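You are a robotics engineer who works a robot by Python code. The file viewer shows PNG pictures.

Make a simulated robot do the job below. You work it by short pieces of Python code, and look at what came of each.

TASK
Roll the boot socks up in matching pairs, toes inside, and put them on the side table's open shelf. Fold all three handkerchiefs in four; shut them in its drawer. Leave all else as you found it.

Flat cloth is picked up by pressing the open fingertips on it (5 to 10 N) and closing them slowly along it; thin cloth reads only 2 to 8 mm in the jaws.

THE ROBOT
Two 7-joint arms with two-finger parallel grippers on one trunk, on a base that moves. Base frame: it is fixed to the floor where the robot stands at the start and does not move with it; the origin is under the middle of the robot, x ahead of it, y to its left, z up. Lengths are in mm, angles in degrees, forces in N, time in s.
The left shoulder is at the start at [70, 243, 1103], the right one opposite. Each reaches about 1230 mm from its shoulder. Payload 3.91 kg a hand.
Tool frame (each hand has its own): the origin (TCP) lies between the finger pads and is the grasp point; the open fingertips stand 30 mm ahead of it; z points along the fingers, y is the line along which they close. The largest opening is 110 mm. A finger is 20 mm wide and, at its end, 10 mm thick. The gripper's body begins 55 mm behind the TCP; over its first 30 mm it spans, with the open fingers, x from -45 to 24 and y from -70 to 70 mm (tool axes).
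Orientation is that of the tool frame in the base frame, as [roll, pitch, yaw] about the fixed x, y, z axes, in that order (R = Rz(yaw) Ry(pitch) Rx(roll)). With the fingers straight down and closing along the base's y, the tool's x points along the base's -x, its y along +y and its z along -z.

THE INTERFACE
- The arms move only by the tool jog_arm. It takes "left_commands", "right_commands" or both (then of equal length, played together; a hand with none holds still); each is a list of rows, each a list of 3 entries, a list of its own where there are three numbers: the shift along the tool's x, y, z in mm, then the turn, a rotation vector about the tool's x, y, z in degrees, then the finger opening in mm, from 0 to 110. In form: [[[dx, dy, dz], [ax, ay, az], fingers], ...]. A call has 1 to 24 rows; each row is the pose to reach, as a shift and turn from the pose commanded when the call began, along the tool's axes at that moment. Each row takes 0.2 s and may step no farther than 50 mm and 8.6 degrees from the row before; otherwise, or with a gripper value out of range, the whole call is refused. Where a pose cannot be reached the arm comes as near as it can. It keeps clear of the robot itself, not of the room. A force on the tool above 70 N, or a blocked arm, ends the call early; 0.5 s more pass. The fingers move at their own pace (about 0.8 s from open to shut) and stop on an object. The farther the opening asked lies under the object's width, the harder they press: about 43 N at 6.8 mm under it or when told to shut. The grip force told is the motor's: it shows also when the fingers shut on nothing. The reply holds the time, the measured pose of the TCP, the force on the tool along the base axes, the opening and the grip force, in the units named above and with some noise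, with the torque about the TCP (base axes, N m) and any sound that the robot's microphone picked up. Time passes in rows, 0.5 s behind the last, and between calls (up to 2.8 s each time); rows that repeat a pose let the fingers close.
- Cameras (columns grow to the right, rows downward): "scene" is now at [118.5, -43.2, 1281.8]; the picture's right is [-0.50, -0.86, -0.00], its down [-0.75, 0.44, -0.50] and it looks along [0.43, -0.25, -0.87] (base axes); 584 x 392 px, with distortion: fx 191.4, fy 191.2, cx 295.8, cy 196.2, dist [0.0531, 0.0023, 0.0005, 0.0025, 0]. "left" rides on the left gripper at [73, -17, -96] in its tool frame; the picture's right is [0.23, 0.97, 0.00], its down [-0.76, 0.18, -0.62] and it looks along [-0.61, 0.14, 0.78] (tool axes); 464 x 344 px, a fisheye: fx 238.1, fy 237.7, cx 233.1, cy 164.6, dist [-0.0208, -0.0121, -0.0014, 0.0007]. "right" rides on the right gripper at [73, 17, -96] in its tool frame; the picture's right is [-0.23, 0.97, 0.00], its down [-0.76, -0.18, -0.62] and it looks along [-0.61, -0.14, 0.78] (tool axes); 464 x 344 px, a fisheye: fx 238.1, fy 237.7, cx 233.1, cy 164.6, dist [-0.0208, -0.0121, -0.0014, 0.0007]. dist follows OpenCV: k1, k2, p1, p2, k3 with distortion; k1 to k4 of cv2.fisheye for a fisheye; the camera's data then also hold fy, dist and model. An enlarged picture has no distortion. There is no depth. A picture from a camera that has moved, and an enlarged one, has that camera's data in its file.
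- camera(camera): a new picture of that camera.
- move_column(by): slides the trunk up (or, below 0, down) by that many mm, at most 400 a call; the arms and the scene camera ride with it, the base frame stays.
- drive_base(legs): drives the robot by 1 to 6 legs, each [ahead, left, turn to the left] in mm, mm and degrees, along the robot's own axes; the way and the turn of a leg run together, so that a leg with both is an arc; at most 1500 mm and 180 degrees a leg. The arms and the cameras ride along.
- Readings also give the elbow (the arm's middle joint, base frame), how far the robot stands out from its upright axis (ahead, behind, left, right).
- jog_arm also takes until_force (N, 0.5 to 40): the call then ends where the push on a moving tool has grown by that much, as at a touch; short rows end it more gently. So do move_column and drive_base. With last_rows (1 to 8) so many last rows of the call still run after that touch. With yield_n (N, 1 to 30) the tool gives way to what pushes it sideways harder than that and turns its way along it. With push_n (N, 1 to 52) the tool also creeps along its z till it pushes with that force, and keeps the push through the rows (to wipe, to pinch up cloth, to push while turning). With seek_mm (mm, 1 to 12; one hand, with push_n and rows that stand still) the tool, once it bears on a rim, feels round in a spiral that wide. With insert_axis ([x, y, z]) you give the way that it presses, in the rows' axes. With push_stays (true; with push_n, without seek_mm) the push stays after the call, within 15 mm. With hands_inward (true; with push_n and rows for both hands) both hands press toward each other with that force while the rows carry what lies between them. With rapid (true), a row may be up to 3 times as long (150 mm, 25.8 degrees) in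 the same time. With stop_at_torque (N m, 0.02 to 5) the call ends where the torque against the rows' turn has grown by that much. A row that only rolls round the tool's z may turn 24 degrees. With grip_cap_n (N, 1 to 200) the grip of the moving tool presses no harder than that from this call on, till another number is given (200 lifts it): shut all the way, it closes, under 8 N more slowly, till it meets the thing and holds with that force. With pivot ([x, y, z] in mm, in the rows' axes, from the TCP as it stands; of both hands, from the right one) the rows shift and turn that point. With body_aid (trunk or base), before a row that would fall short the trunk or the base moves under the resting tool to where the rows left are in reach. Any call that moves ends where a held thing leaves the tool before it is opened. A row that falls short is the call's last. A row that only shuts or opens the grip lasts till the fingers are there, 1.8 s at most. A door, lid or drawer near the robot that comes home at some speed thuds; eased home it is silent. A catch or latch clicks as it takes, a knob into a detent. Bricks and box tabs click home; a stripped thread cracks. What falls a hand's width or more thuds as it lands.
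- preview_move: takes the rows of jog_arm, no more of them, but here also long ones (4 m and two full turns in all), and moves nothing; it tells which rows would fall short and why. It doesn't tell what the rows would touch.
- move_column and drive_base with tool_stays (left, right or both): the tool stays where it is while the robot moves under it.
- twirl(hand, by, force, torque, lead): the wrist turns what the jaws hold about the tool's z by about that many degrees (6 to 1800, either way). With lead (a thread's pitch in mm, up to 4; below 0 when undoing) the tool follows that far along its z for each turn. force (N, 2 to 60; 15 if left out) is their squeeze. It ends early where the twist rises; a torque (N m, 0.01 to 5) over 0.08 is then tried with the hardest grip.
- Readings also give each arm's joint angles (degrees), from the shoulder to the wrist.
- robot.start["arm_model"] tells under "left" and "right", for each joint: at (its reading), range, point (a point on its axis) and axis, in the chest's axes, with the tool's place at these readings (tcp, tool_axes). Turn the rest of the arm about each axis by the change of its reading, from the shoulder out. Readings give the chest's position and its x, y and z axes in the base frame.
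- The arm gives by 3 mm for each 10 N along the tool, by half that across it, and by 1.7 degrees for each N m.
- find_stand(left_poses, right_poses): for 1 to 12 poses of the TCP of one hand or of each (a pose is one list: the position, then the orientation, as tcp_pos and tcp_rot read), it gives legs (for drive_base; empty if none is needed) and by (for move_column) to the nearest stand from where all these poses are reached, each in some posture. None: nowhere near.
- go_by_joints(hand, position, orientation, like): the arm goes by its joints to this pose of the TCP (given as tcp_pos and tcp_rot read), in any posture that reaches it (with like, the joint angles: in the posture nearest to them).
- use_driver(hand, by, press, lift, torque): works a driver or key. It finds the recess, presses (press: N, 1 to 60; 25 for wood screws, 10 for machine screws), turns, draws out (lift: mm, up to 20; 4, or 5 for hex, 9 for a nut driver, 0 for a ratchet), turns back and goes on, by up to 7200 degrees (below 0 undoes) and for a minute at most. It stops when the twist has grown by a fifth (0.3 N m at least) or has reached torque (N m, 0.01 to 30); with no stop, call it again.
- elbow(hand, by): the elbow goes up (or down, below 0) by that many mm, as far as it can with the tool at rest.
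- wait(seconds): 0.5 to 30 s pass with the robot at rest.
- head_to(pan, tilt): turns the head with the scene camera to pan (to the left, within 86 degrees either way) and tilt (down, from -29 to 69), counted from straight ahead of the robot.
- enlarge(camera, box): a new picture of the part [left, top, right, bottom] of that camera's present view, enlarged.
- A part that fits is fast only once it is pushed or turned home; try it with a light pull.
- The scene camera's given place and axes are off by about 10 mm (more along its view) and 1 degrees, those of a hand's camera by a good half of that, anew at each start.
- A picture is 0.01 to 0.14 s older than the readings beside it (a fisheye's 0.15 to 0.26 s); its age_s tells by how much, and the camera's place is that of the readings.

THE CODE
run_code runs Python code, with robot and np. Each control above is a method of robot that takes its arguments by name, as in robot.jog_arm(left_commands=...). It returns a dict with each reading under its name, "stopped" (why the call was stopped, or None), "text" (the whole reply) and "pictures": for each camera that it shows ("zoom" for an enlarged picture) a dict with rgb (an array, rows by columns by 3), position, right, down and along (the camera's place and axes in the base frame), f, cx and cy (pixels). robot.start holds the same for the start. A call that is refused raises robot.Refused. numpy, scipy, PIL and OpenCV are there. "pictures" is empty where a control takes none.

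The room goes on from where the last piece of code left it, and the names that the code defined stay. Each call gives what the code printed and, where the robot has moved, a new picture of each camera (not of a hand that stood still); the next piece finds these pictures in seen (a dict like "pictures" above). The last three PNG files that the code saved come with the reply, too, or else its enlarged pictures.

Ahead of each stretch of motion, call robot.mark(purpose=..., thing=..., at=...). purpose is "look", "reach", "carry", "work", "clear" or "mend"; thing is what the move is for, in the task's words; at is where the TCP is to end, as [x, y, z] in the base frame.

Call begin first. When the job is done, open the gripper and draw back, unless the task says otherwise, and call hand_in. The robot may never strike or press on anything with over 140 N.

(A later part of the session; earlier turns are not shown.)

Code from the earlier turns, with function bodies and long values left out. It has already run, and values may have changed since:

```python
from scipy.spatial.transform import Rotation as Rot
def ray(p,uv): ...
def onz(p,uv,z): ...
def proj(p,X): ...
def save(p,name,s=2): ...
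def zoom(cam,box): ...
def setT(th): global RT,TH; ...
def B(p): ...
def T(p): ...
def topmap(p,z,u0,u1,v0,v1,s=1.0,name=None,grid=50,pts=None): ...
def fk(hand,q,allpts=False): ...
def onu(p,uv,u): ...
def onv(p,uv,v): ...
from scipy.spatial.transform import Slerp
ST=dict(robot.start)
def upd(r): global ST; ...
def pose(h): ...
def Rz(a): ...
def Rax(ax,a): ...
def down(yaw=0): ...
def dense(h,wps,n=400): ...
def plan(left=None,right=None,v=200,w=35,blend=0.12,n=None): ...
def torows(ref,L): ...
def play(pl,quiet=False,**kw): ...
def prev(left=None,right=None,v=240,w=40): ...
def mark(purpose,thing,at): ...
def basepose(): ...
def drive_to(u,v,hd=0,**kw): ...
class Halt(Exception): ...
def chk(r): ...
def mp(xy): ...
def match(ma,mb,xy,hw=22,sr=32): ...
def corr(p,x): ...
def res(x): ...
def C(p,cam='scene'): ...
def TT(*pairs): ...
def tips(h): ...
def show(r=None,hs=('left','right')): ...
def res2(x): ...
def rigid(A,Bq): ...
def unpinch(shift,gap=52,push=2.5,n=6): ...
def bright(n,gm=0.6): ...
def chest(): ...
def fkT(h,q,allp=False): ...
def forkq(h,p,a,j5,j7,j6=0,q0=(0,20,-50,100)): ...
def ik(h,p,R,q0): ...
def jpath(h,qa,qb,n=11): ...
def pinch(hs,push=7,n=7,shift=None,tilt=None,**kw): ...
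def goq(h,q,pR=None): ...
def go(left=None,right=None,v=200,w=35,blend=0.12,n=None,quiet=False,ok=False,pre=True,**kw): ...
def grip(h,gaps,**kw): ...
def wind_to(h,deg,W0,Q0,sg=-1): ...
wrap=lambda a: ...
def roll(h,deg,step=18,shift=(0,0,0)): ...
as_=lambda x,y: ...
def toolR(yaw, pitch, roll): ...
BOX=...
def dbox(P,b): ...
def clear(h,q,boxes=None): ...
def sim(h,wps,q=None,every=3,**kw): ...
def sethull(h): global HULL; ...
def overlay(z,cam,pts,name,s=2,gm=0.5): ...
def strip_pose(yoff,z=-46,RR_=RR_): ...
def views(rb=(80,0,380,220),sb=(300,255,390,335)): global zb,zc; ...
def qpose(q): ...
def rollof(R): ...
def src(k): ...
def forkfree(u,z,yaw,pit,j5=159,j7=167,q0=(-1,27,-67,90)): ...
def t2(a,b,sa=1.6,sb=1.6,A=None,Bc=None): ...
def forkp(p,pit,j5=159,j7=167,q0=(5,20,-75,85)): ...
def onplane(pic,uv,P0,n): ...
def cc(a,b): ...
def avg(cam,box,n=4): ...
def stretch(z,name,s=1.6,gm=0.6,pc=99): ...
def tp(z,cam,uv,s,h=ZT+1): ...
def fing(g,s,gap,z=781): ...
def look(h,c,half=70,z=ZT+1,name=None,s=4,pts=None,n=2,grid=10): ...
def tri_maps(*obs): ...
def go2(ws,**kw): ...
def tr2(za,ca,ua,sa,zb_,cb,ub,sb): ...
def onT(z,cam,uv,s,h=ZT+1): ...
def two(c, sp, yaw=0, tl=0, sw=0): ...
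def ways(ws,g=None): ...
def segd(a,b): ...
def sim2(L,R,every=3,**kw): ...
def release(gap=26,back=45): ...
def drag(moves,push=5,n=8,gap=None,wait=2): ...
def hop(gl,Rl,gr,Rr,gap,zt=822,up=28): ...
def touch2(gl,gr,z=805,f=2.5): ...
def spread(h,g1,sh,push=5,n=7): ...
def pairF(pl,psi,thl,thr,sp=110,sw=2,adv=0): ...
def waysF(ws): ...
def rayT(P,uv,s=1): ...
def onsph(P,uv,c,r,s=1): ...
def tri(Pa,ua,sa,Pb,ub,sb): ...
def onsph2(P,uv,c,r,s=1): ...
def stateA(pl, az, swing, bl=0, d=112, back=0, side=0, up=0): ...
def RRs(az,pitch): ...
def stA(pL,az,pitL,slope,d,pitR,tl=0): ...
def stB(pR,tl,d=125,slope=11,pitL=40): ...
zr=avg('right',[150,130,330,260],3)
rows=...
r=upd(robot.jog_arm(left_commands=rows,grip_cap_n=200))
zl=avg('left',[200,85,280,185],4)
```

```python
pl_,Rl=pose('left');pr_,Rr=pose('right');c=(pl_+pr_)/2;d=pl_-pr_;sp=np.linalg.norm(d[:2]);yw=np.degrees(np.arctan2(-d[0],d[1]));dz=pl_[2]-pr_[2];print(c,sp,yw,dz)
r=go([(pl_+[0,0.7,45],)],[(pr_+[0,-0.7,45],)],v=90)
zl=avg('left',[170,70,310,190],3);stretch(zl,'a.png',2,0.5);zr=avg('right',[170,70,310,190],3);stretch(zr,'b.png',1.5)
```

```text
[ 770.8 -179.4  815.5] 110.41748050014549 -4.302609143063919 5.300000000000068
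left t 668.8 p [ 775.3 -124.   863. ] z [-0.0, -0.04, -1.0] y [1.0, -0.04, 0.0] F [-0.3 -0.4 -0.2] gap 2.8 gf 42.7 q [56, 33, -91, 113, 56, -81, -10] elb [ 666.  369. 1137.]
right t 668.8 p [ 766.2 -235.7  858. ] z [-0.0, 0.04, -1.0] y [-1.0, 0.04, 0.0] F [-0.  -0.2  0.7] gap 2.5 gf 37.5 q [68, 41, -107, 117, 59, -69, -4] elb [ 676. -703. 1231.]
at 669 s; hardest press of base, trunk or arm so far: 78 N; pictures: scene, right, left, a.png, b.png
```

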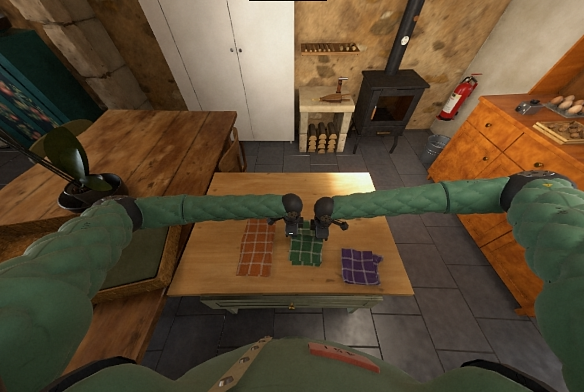

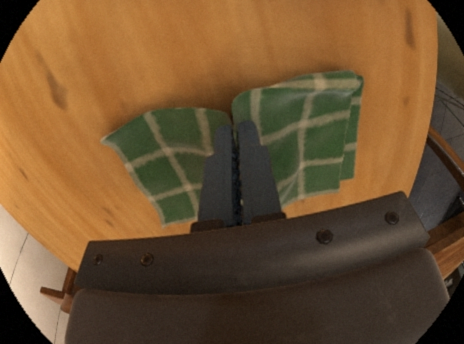

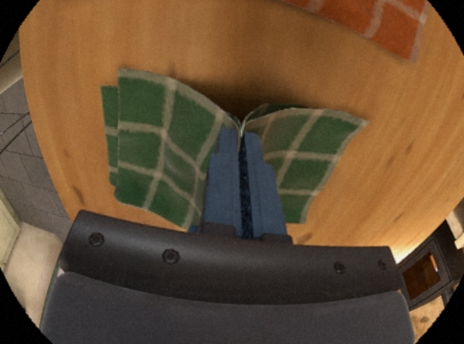

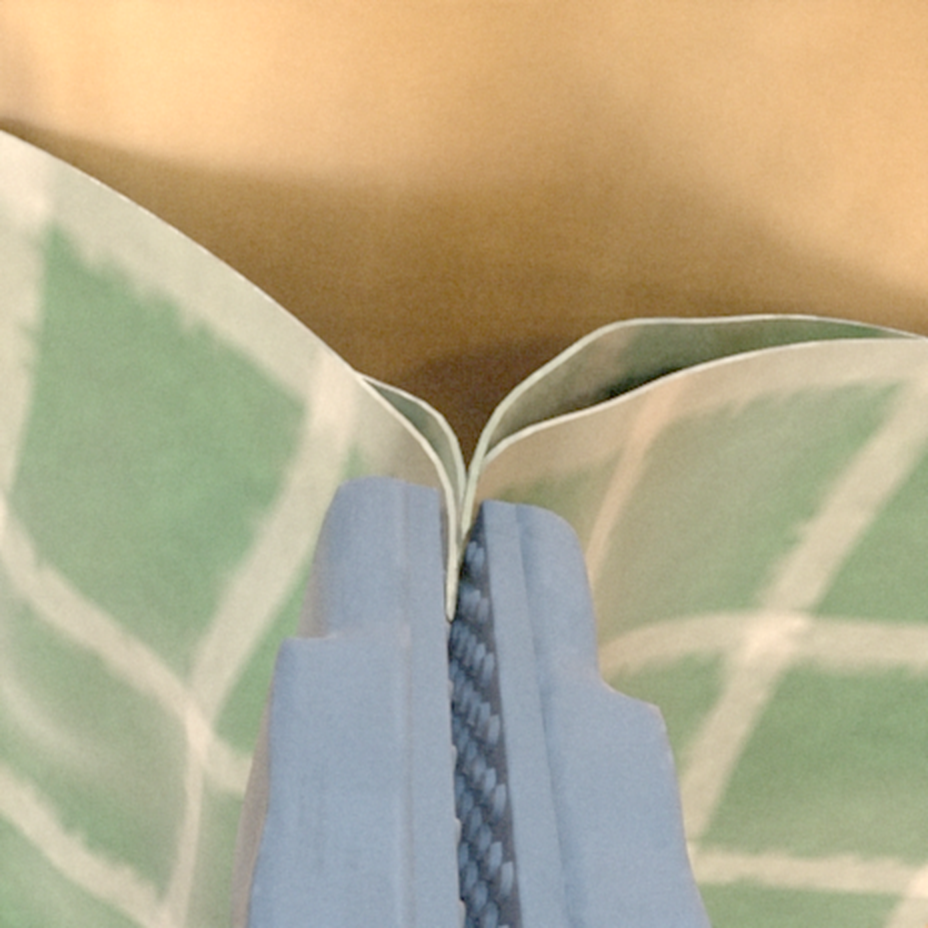

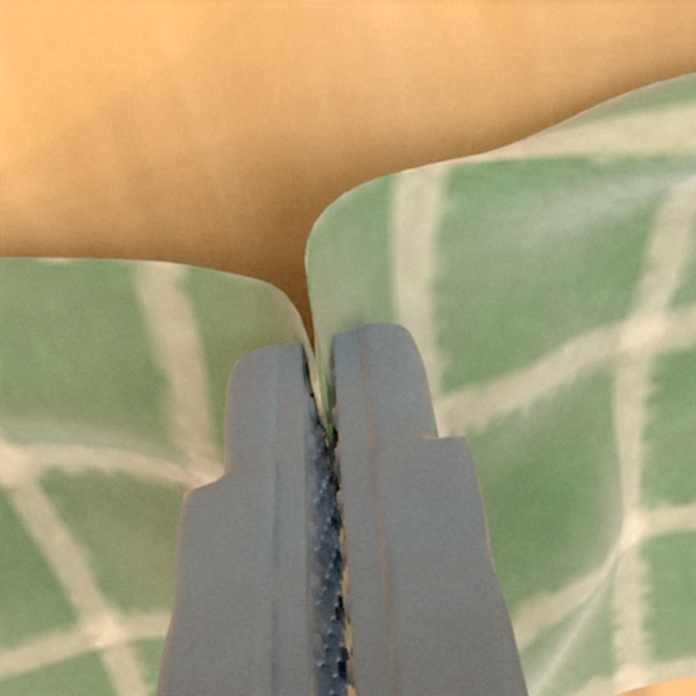

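```python
def two2(c,sp,yaw=0,tl=0,sw=2,dz=0):
    a,b=two(c,sp,yaw,tl,sw);return (a[0]-a[1][:,2]*dz/2,a[1]),(b[0]+b[1][:,2]*dz/2,b[1])
def go22(ws,**kw):
    X=[two2(*w) for w in ws];return go([x[0] for x in X],[x[1] for x in X],**kw)
sp=112.5;vc=-180
r=go22([((778,vc,920),sp,-3,0,2,5),((800,vc,968),sp,0,0,2,5)],v=110,w=30)
zs=avg('scene',[265,190,355,280],2);stretch(zs,'c.png',1.7,0.7)
zl=avg('left',[170,20,310,160],2);stretch(zl,'a.png',1.5);zr=avg('right',[170,20,310,160],2);stretch(zr,'b.png',1.5)
```

```text
left t 670.8 p [ 800.6 -123.7  970.3] z [-0.0, -0.03, -1.0] y [1.0, -0.01, -0.0] F [-0.2 -0.7 -0.4] gap 2.9 gf 43.4 q [62, 33, -86, 117, 64, -88, -8] elb [ 691.  374. 1186.]
right t 670.8 p [ 800.  -236.6  965.6] z [0.0, 0.04, -1.0] y [-1.0, 0.01, -0.0] F [0.1 0.1 0.7] gap 2.5 gf 37.5 q [76, 42, -103, 120, 68, -74, -8] elb [ 687. -716. 1290.]
at 672 s; hardest press of base, trunk or arm so far: 78 N; pictures: scene, right, left, c.png, a.png, b.png
```

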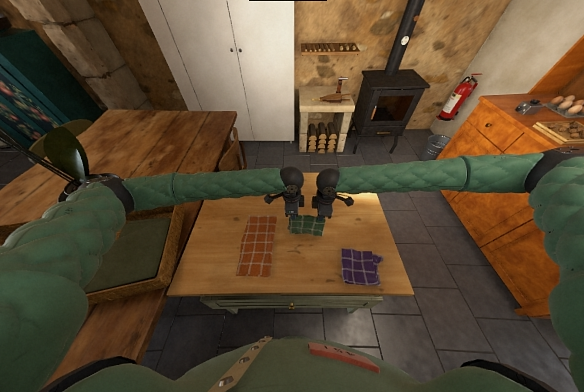

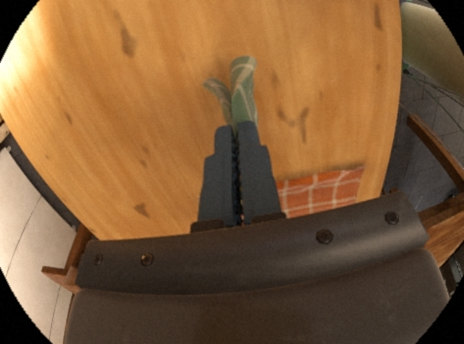

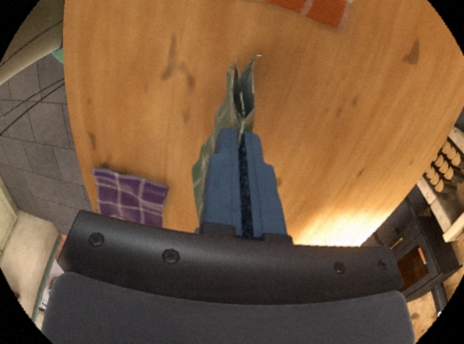

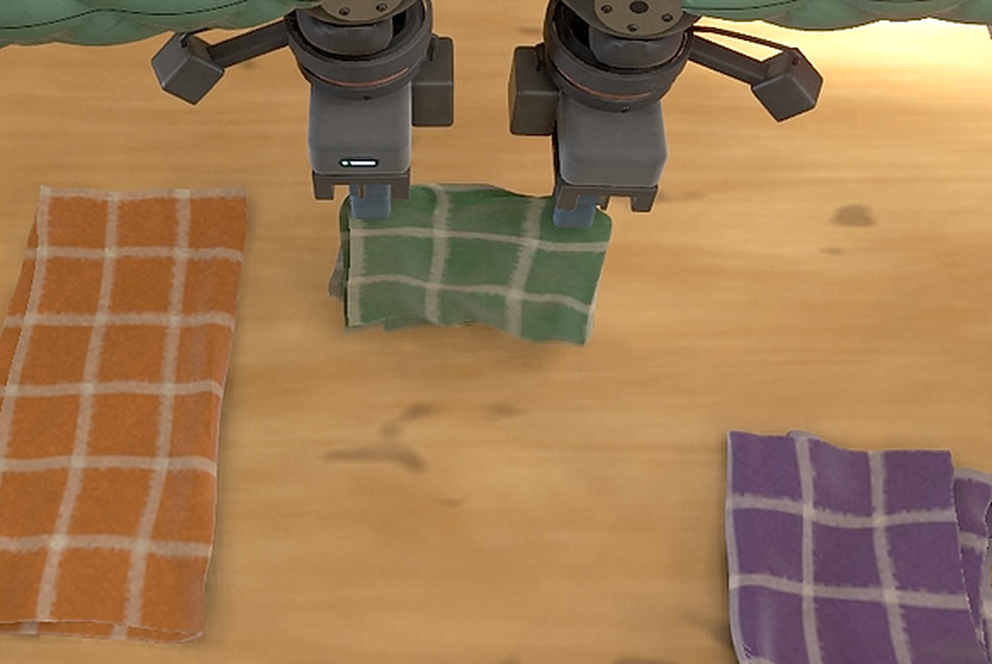

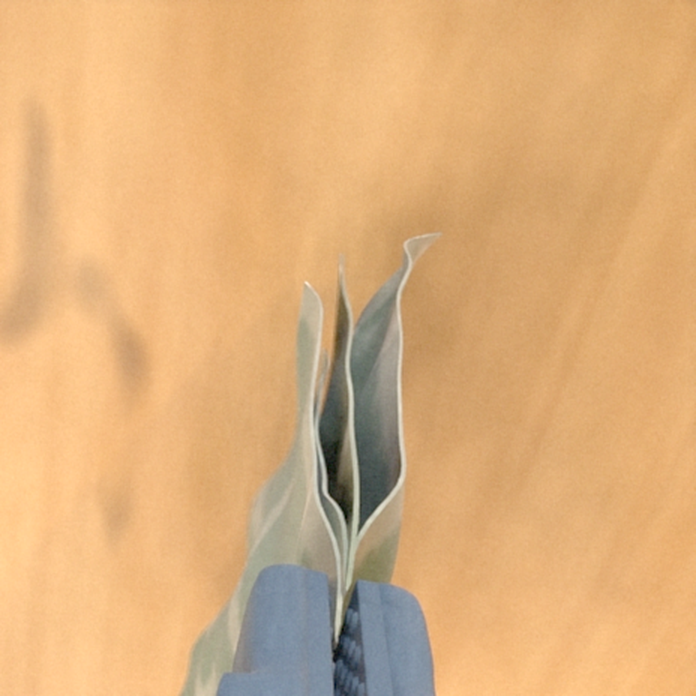

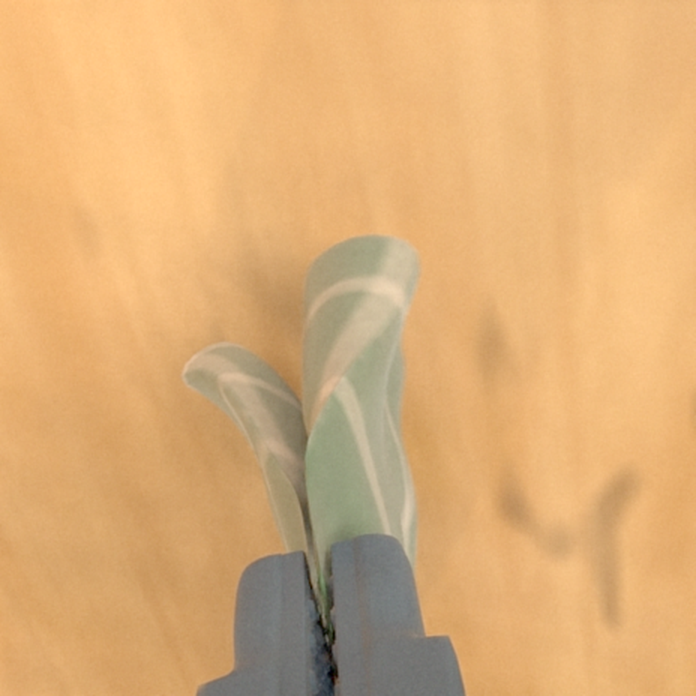

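```python
x1=628
mark('carry','green handkerchief',[x1,vc+56,818])
ws=[((x1+172,vc,948),sp,0,-3,2,5),((x1+136,vc,915),sp,0,-12,2,5),((x1+66,vc,863),sp,0,-23,2,5),((x1+12,vc,827),sp,0,-28,2,5),((x1,vc,820),sp,0,-29,2,5)]
r=go22(ws,v=120,w=30)
mark('clear','green handkerchief',[x1-22,vc+56,862])
r=release(gap=26,back=48)
zr=avg('right',[90,20,330,220],3);stretch(zr,'b.png',1.6,0.55)
zl=avg('left',[150,20,390,220],3);stretch(zl,'a.png',1.6,0.55)
zs=look('scene',(690,-180),120,name='c.png',s=3.2,grid=50)
```

```text
left t 674.6 p [ 626.6 -124.1  823.2] z [0.48, -0.03, -0.87] y [0.87, 0.0, 0.48] F [ 0.3 -0.1 -0.6] gap 2.8 gf 43.0 q [46, 33, -106, 127, 8, -89, 13] elb [ 609.  370. 1070.]
right t 674.6 p [ 629.3 -237.   818.5] z [0.48, 0.04, -0.88] y [-0.88, -0.0, -0.48] F [0.3 0.2 1.3] gap 2.5 gf 37.5 q [56, 41, -117, 130, 7, -81, 19] elb [ 623. -709. 1149.]
left t 676.5 p [ 608.  -123.1  867.7] z [0.48, -0.03, -0.88] y [0.88, 0.0, 0.48] F [-0.1  0.6 -0.9] gap 25.6 gf 0.1 q [47, 33, -105, 132, 9, -94, 13] elb [ 613.  372. 1075.]
right t 676.5 p [ 610.6 -238.6  862.5] z [0.48, 0.04, -0.88] y [-0.88, -0.0, -0.48] F [ 0.  -0.9  0.5] gap 25.5 gf 0.1 q [57, 42, -117, 136, 8, -86, 20] elb [ 626. -715. 1160.]
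at 676 s; hardest press of base, trunk or arm so far: 78 N; pictures: scene, right, left, b.png, a.png, c.png
```

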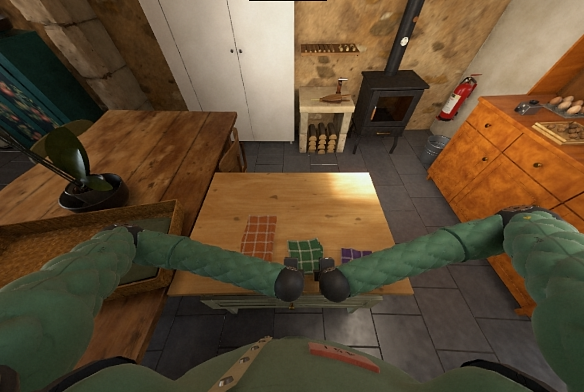

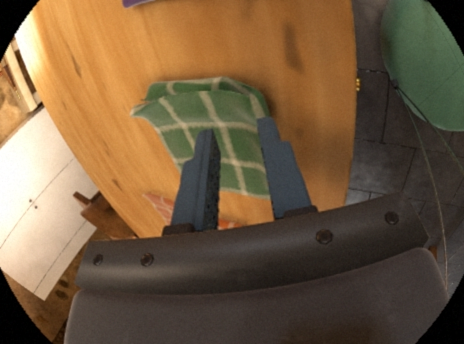

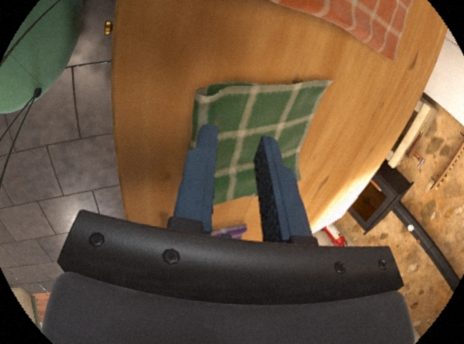

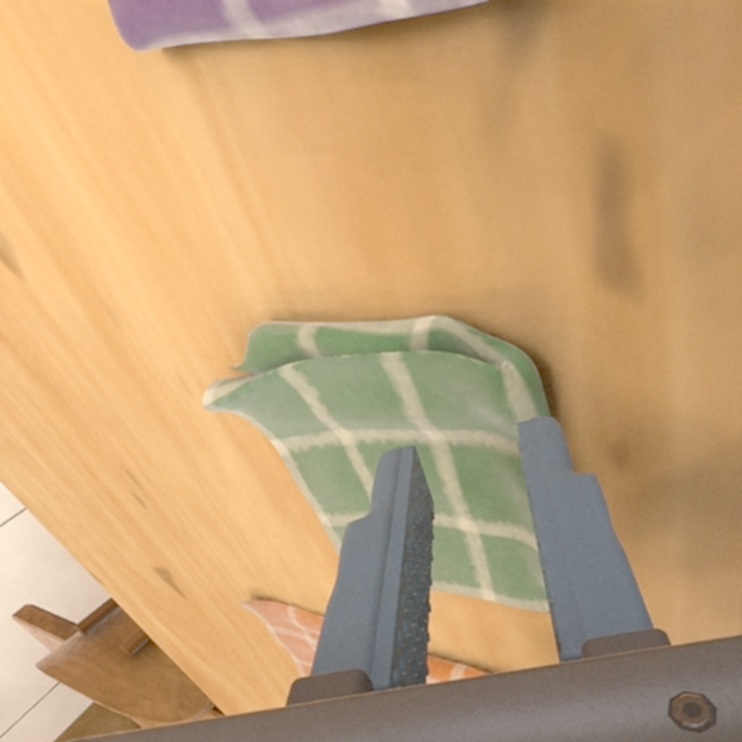

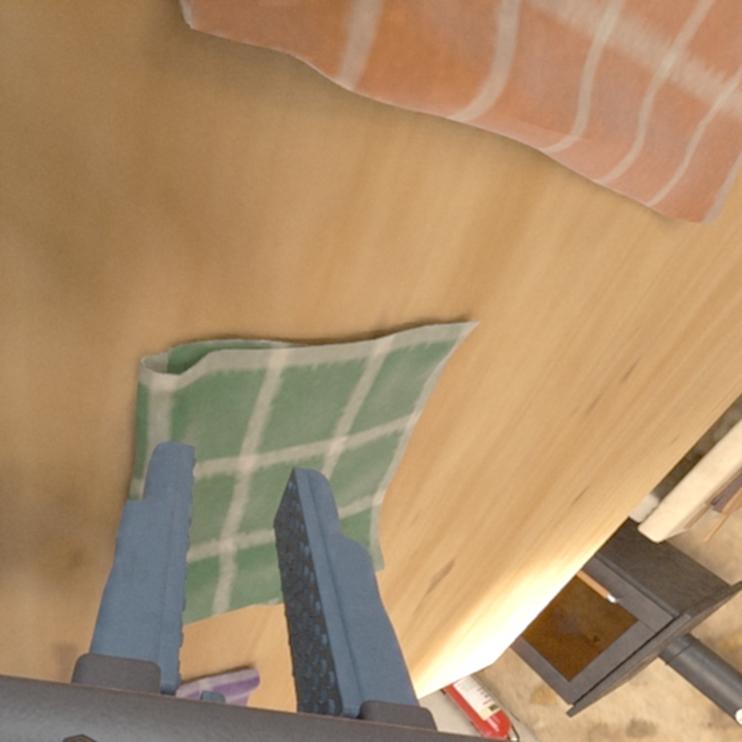

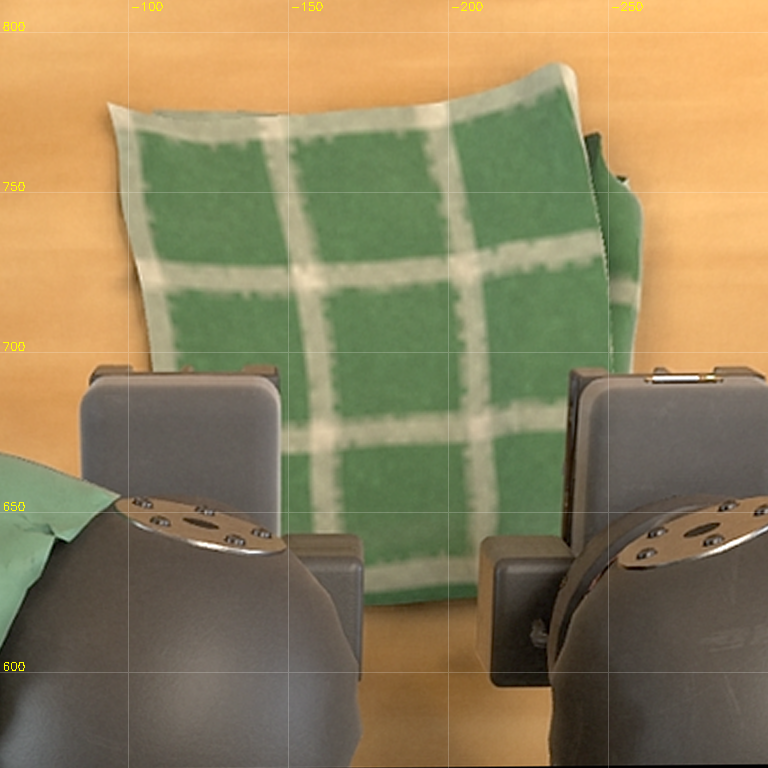

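```python
print(BOX); print(basepose())
mark('look','floor behind the robot',pose('left')[0])
r=upd(robot.head_to(pan=-86,tilt=62))
P=C(r['pictures']['scene'] if 'scene' in r['pictures'] else robot.camera(camera='scene')['pictures']['scene'],'scene')
im=topmap(P,0,-900,700,-1200,400,0.55,'a.png',100,[(-134+270*np.cos(a),-141+270*np.sin(a)) for a in np.linspace(0,6.28,24)])
```

```text
{'top': ([551, -597, 750], [1245, 362, 780]), 'case': ([590, -571, 330], [1230, 330, 554]), 'sideL': ([597, 310, 554], [1230, 330, 750]), 'sideR': ([605, -571, 554], [1230, -553, 750]), 'dining': ([-900, 368, 715], [2000, 1400, 775]), 'basket': ([480, 350, 775], [950, 1200, 870])}
(array([ 205.7, -141.3]), np.float64(0.10000000000000142))
at 678 s; hardest press of base, trunk or arm so far: 78 N; pictures: scene, a.png
```

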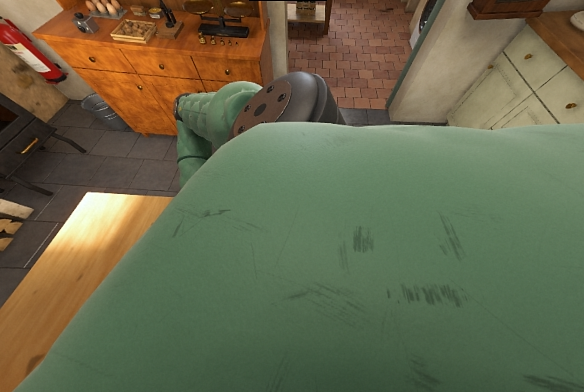

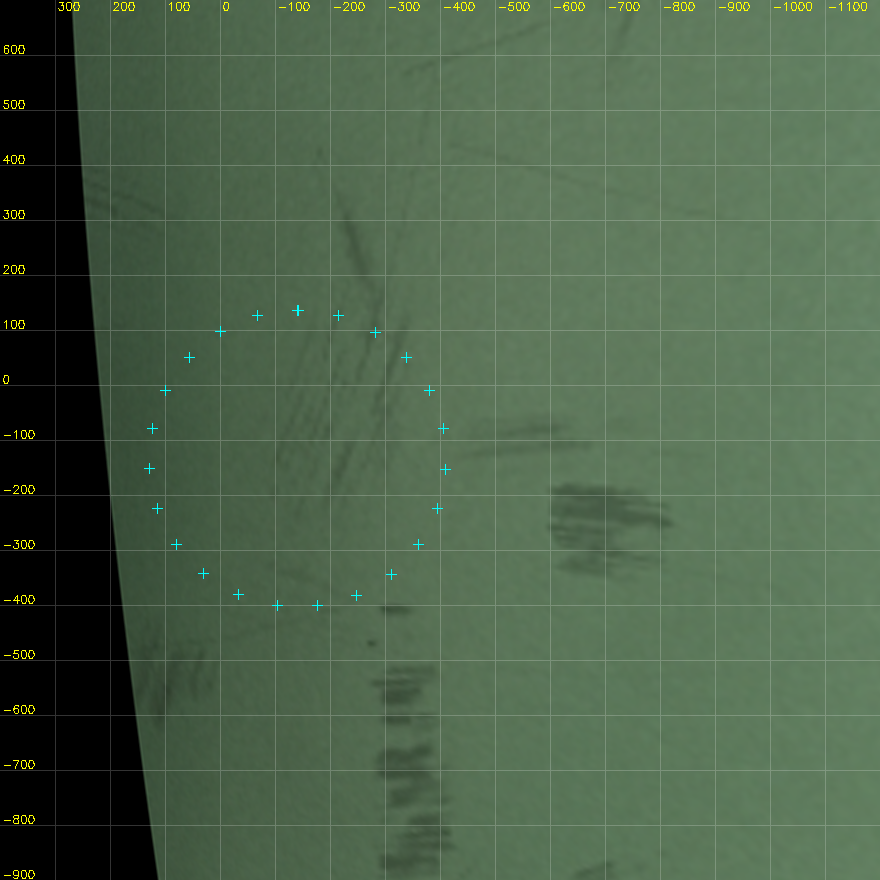

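```python
mark('reach','drawer',(560,-119,460))
r=upd(robot.head_to(pan=0,tilt=55))
r=drive_to(-134,-141,0);show(r);chk(r)
r=upd(robot.move_column(by=-120));show(r);chk(r)
print(T(ST['chest position']) if 'chest position' in ST else ST.keys())
zs=avg('scene',[200,130,400,260],2);stretch(zs,'c.png',1.6,0.7)
```

```text
base (array([-126.4, -139.1]), np.float64(0.0))
left t 682.8 p [ 276.9 -123.6  866.1] z [0.48, -0.03, -0.88] y [0.88, 0.0, 0.48] F [ 0.2  0.6 -0.1] gap 25.6 gf 0.0 q [47, 33, -105, 132, 9, -94, 13] elb [ 279.  371. 1076.]
right t 682.8 p [ 279.5 -239.4  861.5] z [0.48, 0.04, -0.88] y [-0.88, -0.0, -0.48] F [ 0.1 -1.1  1.1] gap 25.5 gf 0.1 q [57, 42, -117, 136, 8, -86, 19] elb [ 292. -716. 1161.]
left t 684.8 p [ 274.7 -124.   748.3] z [0.48, -0.03, -0.88] y [0.88, 0.0, 0.48] F [-0.2  0.7 -0.6] gap 25.6 gf 0.1 q [47, 33, -105, 132, 9, -94, 13] elb [280. 372. 955.]
right t 684.8 p [ 276.9 -239.6  743.4] z [0.48, 0.04, -0.87] y [-0.87, -0.0, -0.48] F [ 0.1 -0.9  1. ] gap 25.5 gf 0.0 q [57, 42, -117, 136, 8, -86, 19] elb [ 292. -716. 1041.]
[-119.5 -139.2 1283. ]
at 685 s; hardest press of base, trunk or arm so far: 78 N; pictures: scene, right, left, c.png
```

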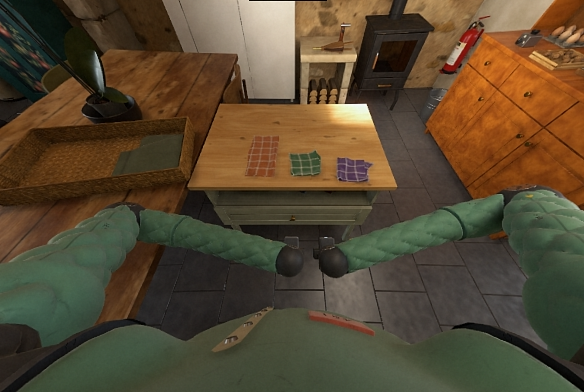

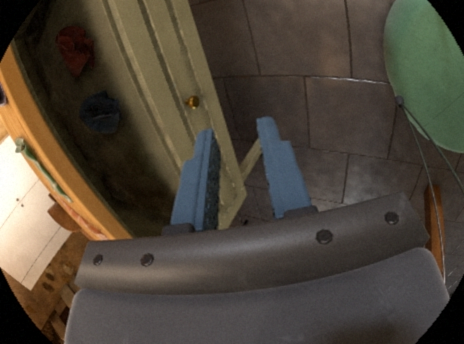

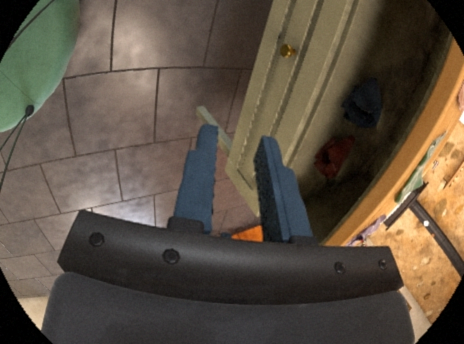

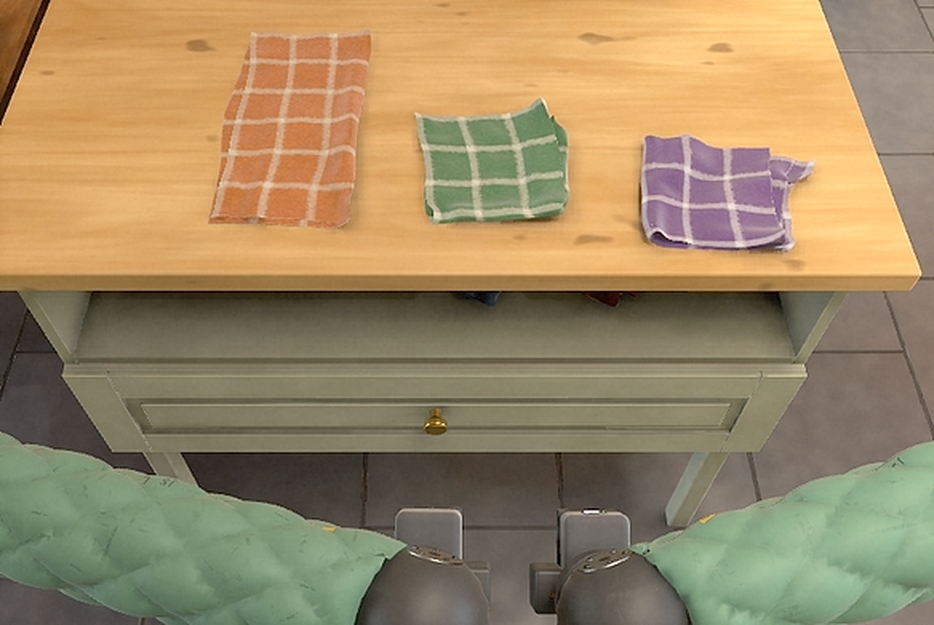

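```python
zl=avg('left',[263,25,313,75],4);stretch(zl,'a.png',1.5,0.6)
zr=avg('right',[168,77,218,127],4);stretch(zr,'b.png',1.5,0.6)
zs=avg('scene',[275,205,311,231],4);stretch(zs,'c.png',1.4,0.6)
```

```text
at 685 s; hardest press of base, trunk or arm so far: 78 N; pictures: a.png, b.png, c.png
```

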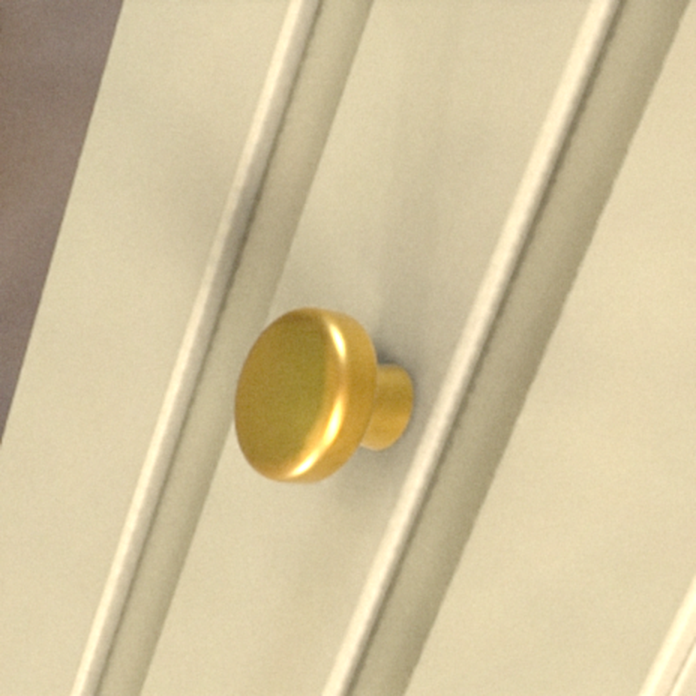

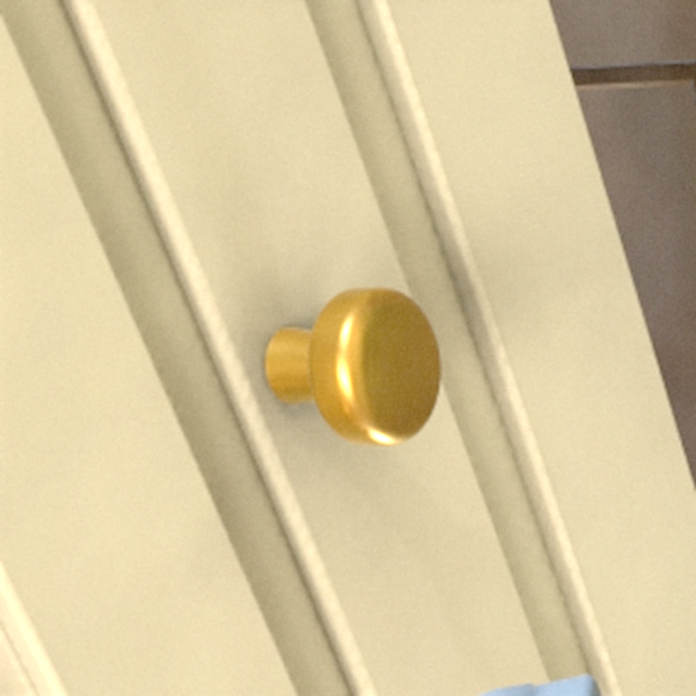

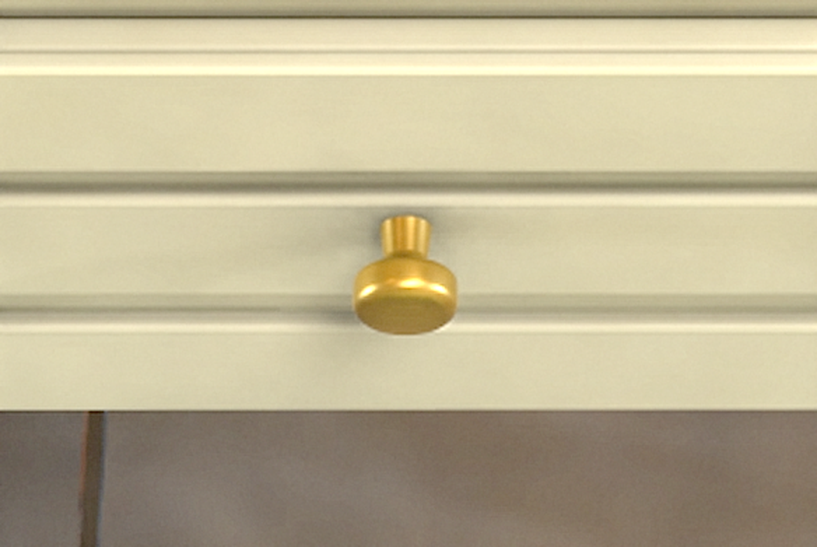

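```python
Pr=C(zr,'right');Pl=C(zl,'left');Ps=C(zs,'scene')
kh=tri(Pl,(306,395),1.5,Pr,(376,367),1.5);print('head',kh,tri(Pl,(306,395),1.5,Ps,(406,293),1.4),tri(Pr,(376,367),1.5,Ps,(406,293),1.4))
print('foot',tri(Pl,(385,405),1.5,Pr,(292,364),1.5))
d=np.linalg.norm(T(Ps['position'])-kh[0]);print('dia',104/1.4/Ps['f']*d,'stem',50/1.4/Ps['f']*d)
BOX['drawer0']=([590,-500,335],[600,260,535])
Rk=toolR(10,48,180);pk=np.array([552,-119,471.])
pr_,Rr=pose('right');pl_,Rl=pose('left')
R=[(np.array([380,-215,660.]),Slerp([0,1],Rot.from_matrix([Rr,Rk]))(0.45).as_matrix(),45),(pk-Rk[:,2]*90,Rk,60),(pk-Rk[:,2]*40,Rk,60)]
q=sim('right',R+[(pk,Rk),(pk-[400,0,0],Rk)],every=3,v=200,w=38)
```

```text
head (array([ 551., -122.,  469.]), np.float64(6.5), 632) (array([ 558., -121.,  459.]), np.float64(4.9), 639) (array([ 555., -120.,  469.]), np.float64(1.6), 631)
foot (array([ 573., -122.,  469.]), np.float64(6.8), 625)
dia 29.393486682108048 stem 14.131483981782713
0 [ 282. -238.  739.] [57, 43, -116, 135, 8, -84, 21] elb [ 292. -717. 1041.] [(238, 'hand', 'top'), (290, 'fore', 'top')] err 0.0
3 [ 337. -225.  695.] [52, 43, -109, 127, 5, -76, 35] elb [ 271. -716. 1013.] [(179, 'hand', 'top'), (266, 'wrist', 'top')] err 0.0
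6 [ 396. -202.  642.] [45, 40, -102, 116, 1, -69, 52] elb [ 254. -694.  969.] [(130, 'hand', 'top'), (208, 'wrist', 'top')] err 0.0
9 [ 451. -161.  583.] [38, 33, -94, 104, -4, -63, 70] elb [ 237. -642.  910.] [(131, 'hand', 'top'), (162, 'hand', 'case')] err 0.0
12 [ 511. -127.  517.] [34, 25, -88, 88, -8, -56, 84] elb [ 227. -576.  865.] [(86, 'hand', 'case'), (92, 'hand', 'drawer0')] err 0.0
15 [ 499. -119.  471.] [31, 23, -88, 83, -12, -53, 87] elb [ 214. -554.  846.] [(92, 'hand', 'case'), (93, 'hand', 'drawer0')] err 0.0
18 [ 383. -119.  471.] [25, 26, -90, 92, -19, -60, 90] elb [ 158. -581.  829.] [(208, 'hand', 'case'), (208, 'hand', 'drawer0')] err 0.0
21 [ 267. -119.  471.] [18, 28, -93, 98, -27, -67, 94] elb [ 102. -598.  814.] [(324, 'hand', 'case'), (324, 'hand', 'drawer0')] err 0.0
24 [ 161. -119.  471.] [12, 29, -96, 101, -35, -72, 97] elb [  49. -604.  803.] [(429, 'hand', 'case'), (430, 'hand', 'drawer0')] err 0.0
25 [ 152. -119.  471.] [12, 29, -96, 101, -35, -72, 97] elb [  44. -604.  802.] [(439, 'hand', 'case'), (439, 'hand', 'drawer0')] err 0.0
at 685 s; hardest press of base, trunk or arm so far: 78 N; pictures: none, as the robot has not moved
```

```python
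Rk=toolR(0,48,180);kn=np.array([555,-120,466.]);pk=kn-Rk[:,2]*20
R=[(np.array([375,-215,665.]),Slerp([0,1],Rot.from_matrix([Rr,Rk]))(0.45).as_matrix(),45),(pk-Rk[:,2]*95,Rk,60),(pk-Rk[:,2]*35,Rk,60)]
L=[(pl_+[15,30,15],Rl),(pl_+[35,80,40],Rl),(pl_+[40,95,48],Rl)]
sim2(L,R,every=4,v=200,w=38)
mark('reach','drawer knob',pk)
r=go(L,R,v=200,w=38)
zr2=avg('right',[170,60,310,200],3);stretch(zr2,'b.png',1.6,0.6)
```

```text
0 [275, -123, 749] [47, 33, -104, 132, 10, -94, 13] (115, 'upper', 'dining') e0 | [281, -239, 740] [57, 42, -116, 135, 8, -84, 21] (239, 'hand', 'top') e0 arms 17
4 [285, -103, 759] [48, 36, -104, 133, 11, -93, 12] (131, 'upper', 'dining') e0 | [347, -222, 688] [49, 42, -107, 125, 3, -77, 41] (172, 'hand', 'top') e0 arms 28
8 [297, -76, 772] [50, 39, -103, 135, 12, -91, 11] (153, 'upper', 'dining') e0 | [411, -182, 625] [41, 36, -97, 112, -2, -73, 65] (134, 'hand', 'top') e0 arms 27
12 [309, -47, 787] [52, 43, -103, 137, 13, -89, 10] (165, 'fore', 'dining') e0 | [474, -128, 556] [33, 26, -88, 96, -8, -69, 87] (139, 'hand', 'top') e0 arms 75
15 [315, -29, 796] [53, 46, -103, 138, 14, -87, 9] (172, 'fore', 'dining') e0 | [518, -120, 507] [33, 22, -86, 85, -9, -63, 91] (81, 'hand', 'case') e0 arms 138
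left t 689.3 p [314.8 -28.7 795. ] z [0.48, -0.03, -0.88] y [0.88, 0.0, 0.48] F [-0.3  0.4 -0.5] gap 25.6 gf 0.0 q [52, 46, -102, 138, 14, -88, 8] elb [ 250.  471. 1032.]
right t 689.3 p [ 517.9 -119.7  505.8] z [0.67, -0.0, -0.74] y [-0.0, 1.0, -0.0] F [-0.1 -1.2  0.9] gap 59.5 gf 0.1 q [32, 22, -86, 86, -10, -63, 90] elb [ 220. -549.  849.]
at 689 s; hardest press of base, trunk or arm so far: 78 N; pictures: scene, right, left, b.png
```

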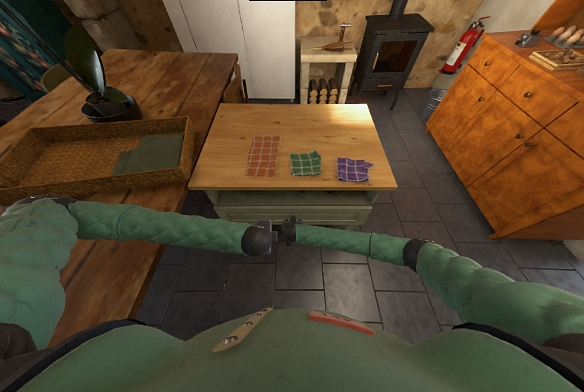

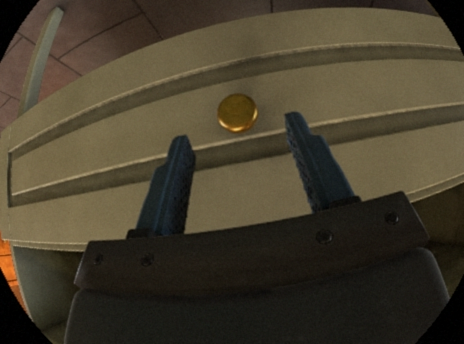

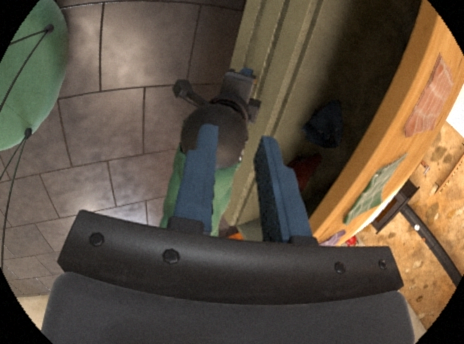

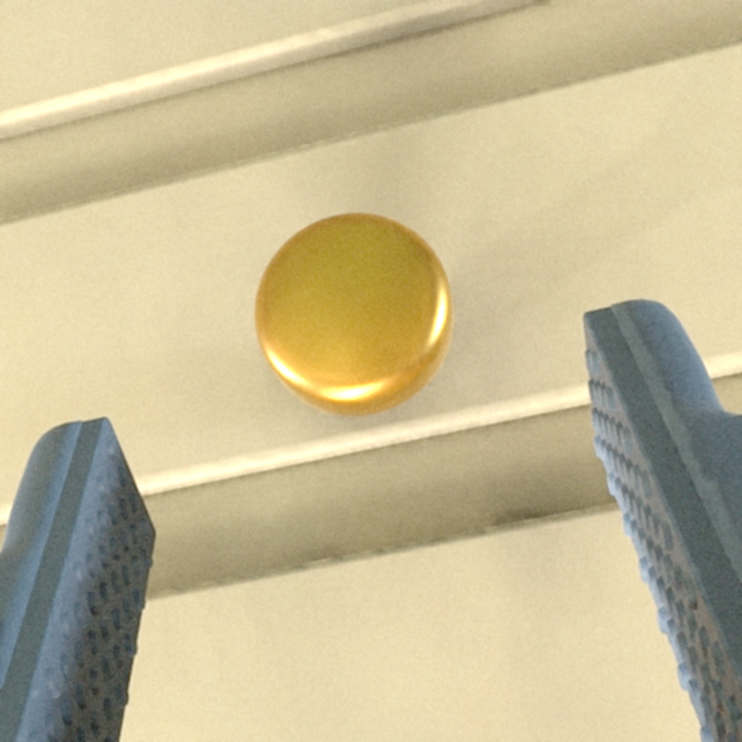

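```python
Pr2=C(zr2,'right')
k2=tri(Pr,(376,367),1.5,Pr2,(354,314),1.6);print(k2,tri(Ps,(406,293),1.4,Pr2,(354,314),1.6),tri(Pl,(306,395),1.5,Pr2,(354,314),1.6))
o,d=rayT(Pr2,(354,314),1.6);print(o+d*29.4*Pr2['f']/(197/1.6))
```

```text
(array([ 562., -117.,  462.]), np.float64(1.6), 636) (array([ 558., -118.,  463.]), np.float64(2.1), 636) (array([ 548., -119.,  468.]), np.float64(5.0), 636)
[ 555.8 -117.1  463.7]
at 689 s; hardest press of base, trunk or arm so far: 78 N; pictures: none, as the robot has not moved
```

```python
kn=np.array([557,-117.6,463.5]);pk=kn-Rk[:,2]*19
r=go(right=[(pk,Rk,46)],v=40,until_force=6,ok=True,quiet=True);print(r['stopped'])
r=grip('right',[34,0,0,0])
mark('work','drawer',pk-[400,0,0])
pr_,Rr=pose('right')
r=go(right=[(pr_-[45,0,0],Rr)],v=50,yield_n=10,ok=True)
print(r['text'][-400:])
```

```text
None
left t 692.8 p [314.9 -28.5 795.1] z [0.48, -0.03, -0.88] y [0.88, 0.0, 0.48] F [-0.4  0.4 -0.3] gap 25.6 gf 0.1 q [52, 46, -102, 138, 14, -88, 8] elb [ 250.  471. 1032.]
right t 692.8 p [ 544.8 -118.   478.2] z [0.67, -0.01, -0.74] y [0.01, 1.0, -0.0] F [ 2.  -2.4  0.8] gap 29.5 gf 42.7 q [33, 20, -85, 79, -10, -59, 91] elb [ 226. -525.  846.]
right t 694.6 p [ 501.  -118.4  478.3] z [0.67, -0.01, -0.74] y [0.01, 1.0, -0.0] F [ 4.2 -4.   3.4] gap 29.5 gf 43.0 q [30, 21, -85, 83, -13, -62, 92] elb [ 202. -540.  835.]
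 a turn about the tool's z of: [130.0, -310.0]
trunk travel left (down, up): [-729.0, 211.0]
robot x, y, heading: [-167.9, -80.4, -21.9]
stands out: [660.0, 270.0, 700.0, 490.0]
chest position: [-161.9, -81.6, 1283.3]
chest axes: [[0.9278, -0.373, -0.0071], [0.373, 0.9278, -0.0014], [0.0071, -0.0013, 1.0]]
head pan, tilt: [0.1, 54.9]
hardest press of base, trunk or arm so far: 78 N
stops so far: 2
at 695 s; hardest press of base, trunk or arm so far: 78 N; pictures: scene, right
```

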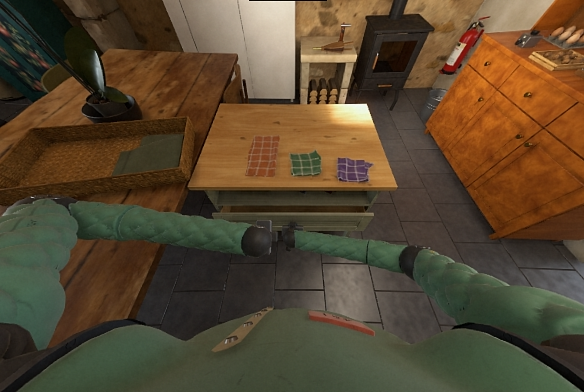

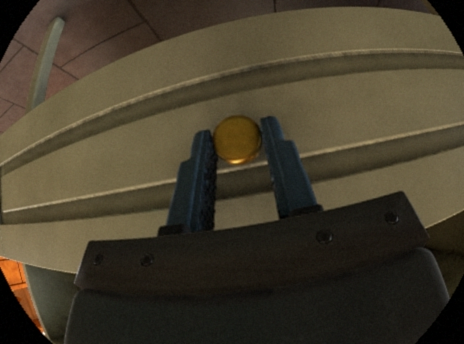

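```python
pr_,Rr=pose('right')
r=go(right=[(np.array([275,pr_[1],pr_[2]]),Rr)],v=120,yield_n=8,ok=True)
if not r['stopped'] and abs(T(ST['right_force'])[0])<12:
    pr_,Rr=pose('right')
    r=go(right=[(np.array([150,pr_[1],pr_[2]]),Rr)],v=60,until_force=12,ok=True)
zs=avg('scene',[170,170,420,330],2);stretch(zs,'c.png',1.7,0.7)
```

```text
right t 697.4 p [ 274.4 -121.3  478.6] z [0.67, -0.01, -0.74] y [0.01, 1.0, -0.0] F [ 3.5 -5.8  1.1] gap 29.5 gf 42.9 q [14, 26, -86, 98, -28, -73, 96] elb [  66. -583.  796.]
right t 703.0 p [ 150.7 -122.7  479. ] z [0.67, -0.01, -0.74] y [0.01, 1.0, -0.01] F [ 4.3 -7.5  0.9] gap 29.5 gf 42.8 q [7, 27, -90, 102, -37, -78, 100] elb [   2. -592.  788.]
at 703 s; hardest press of base, trunk or arm so far: 78 N; pictures: scene, right, c.png
```

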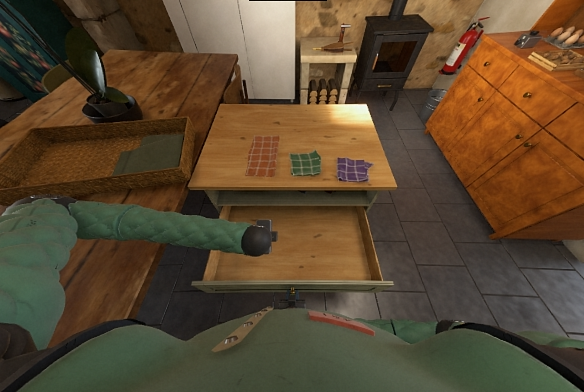

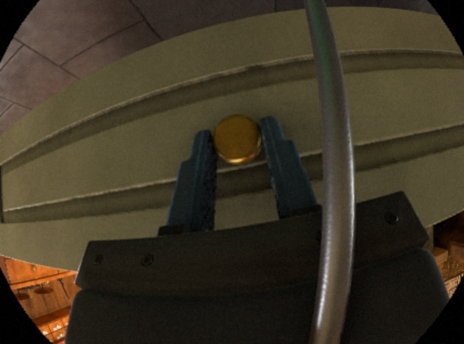

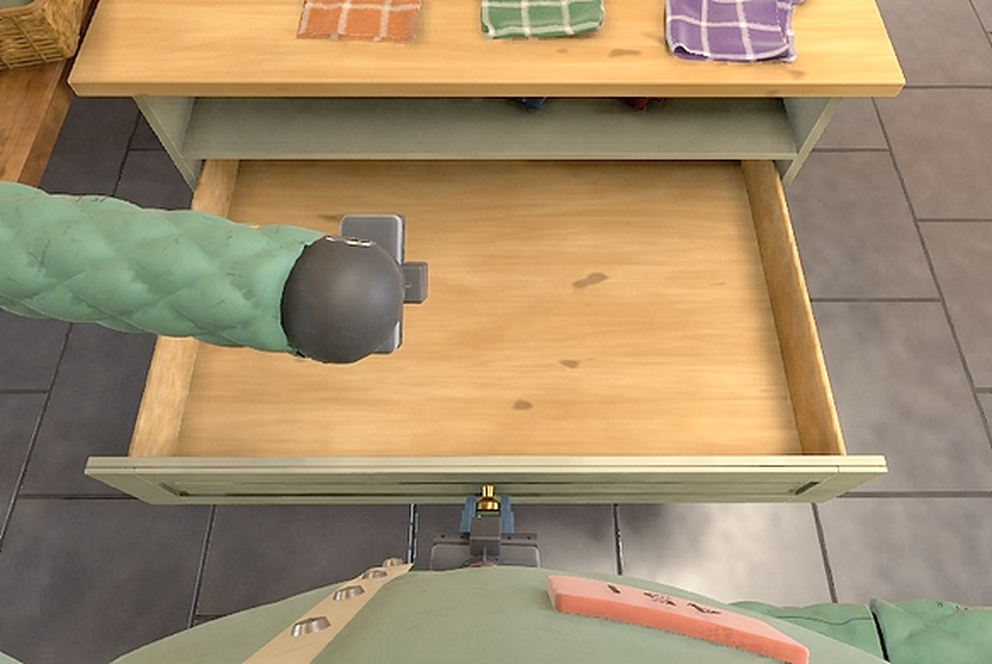

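```python
zl=avg('left',[40,0,340,240],3);stretch(zl,'a.png',2,0.7)
Ps=C(zs,'scene')
for nm,uv in[('knot1',(591,281)),('knot2',(569,363)),('knot3',(523,404))]:
    print(nm,[tp(zs,'scene',uv,1.7,h).round().tolist() for h in(350,400)])
for nm,uv in[('front top L',(88,458)),('front top R',(884,456)),('side L top',(128,455)),('side R top',(845,453)),('carcass R',(790,160))]:
    print(nm,[tp(zs,'scene',uv,1.7,h).round().tolist() for h in(520,540)])
for nm,uv in[('floor L near',(178,455)),('floor R near',(803,453)),('floor L far',(238,162)),('floor R far',(741,162))]:
    print(nm,[tp(zs,'scene',uv,1.7,h).round().tolist() for h in(350,400)])
```

```text
knot1 [[501.0, -275.0, 350.0], [480.0, -269.0, 400.0]]
knot2 [[374.0, -236.0, 350.0], [358.0, -232.0, 400.0]]
knot3 [[315.0, -169.0, 350.0], [302.0, -167.0, 400.0]]
front top L [[204.0, 337.0, 520.0], [200.0, 327.0, 540.0]]
front top R [[216.0, -582.0, 520.0], [212.0, -572.0, 540.0]]
side L top [[208.0, 292.0, 520.0], [204.0, 283.0, 540.0]]
side R top [[219.0, -537.0, 520.0], [215.0, -529.0, 540.0]]
carcass R [[620.0, -554.0, 520.0], [607.0, -546.0, 540.0]]
floor L near [[243.0, 300.0, 350.0], [233.0, 280.0, 400.0]]
floor R near [[254.0, -551.0, 350.0], [244.0, -533.0, 400.0]]
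floor L far [[710.0, 313.0, 350.0], [679.0, 294.0, 400.0]]
floor R far [[722.0, -544.0, 350.0], [690.0, -526.0, 400.0]]
at 703 s; hardest press of base, trunk or arm so far: 78 N; pictures: a.png
```

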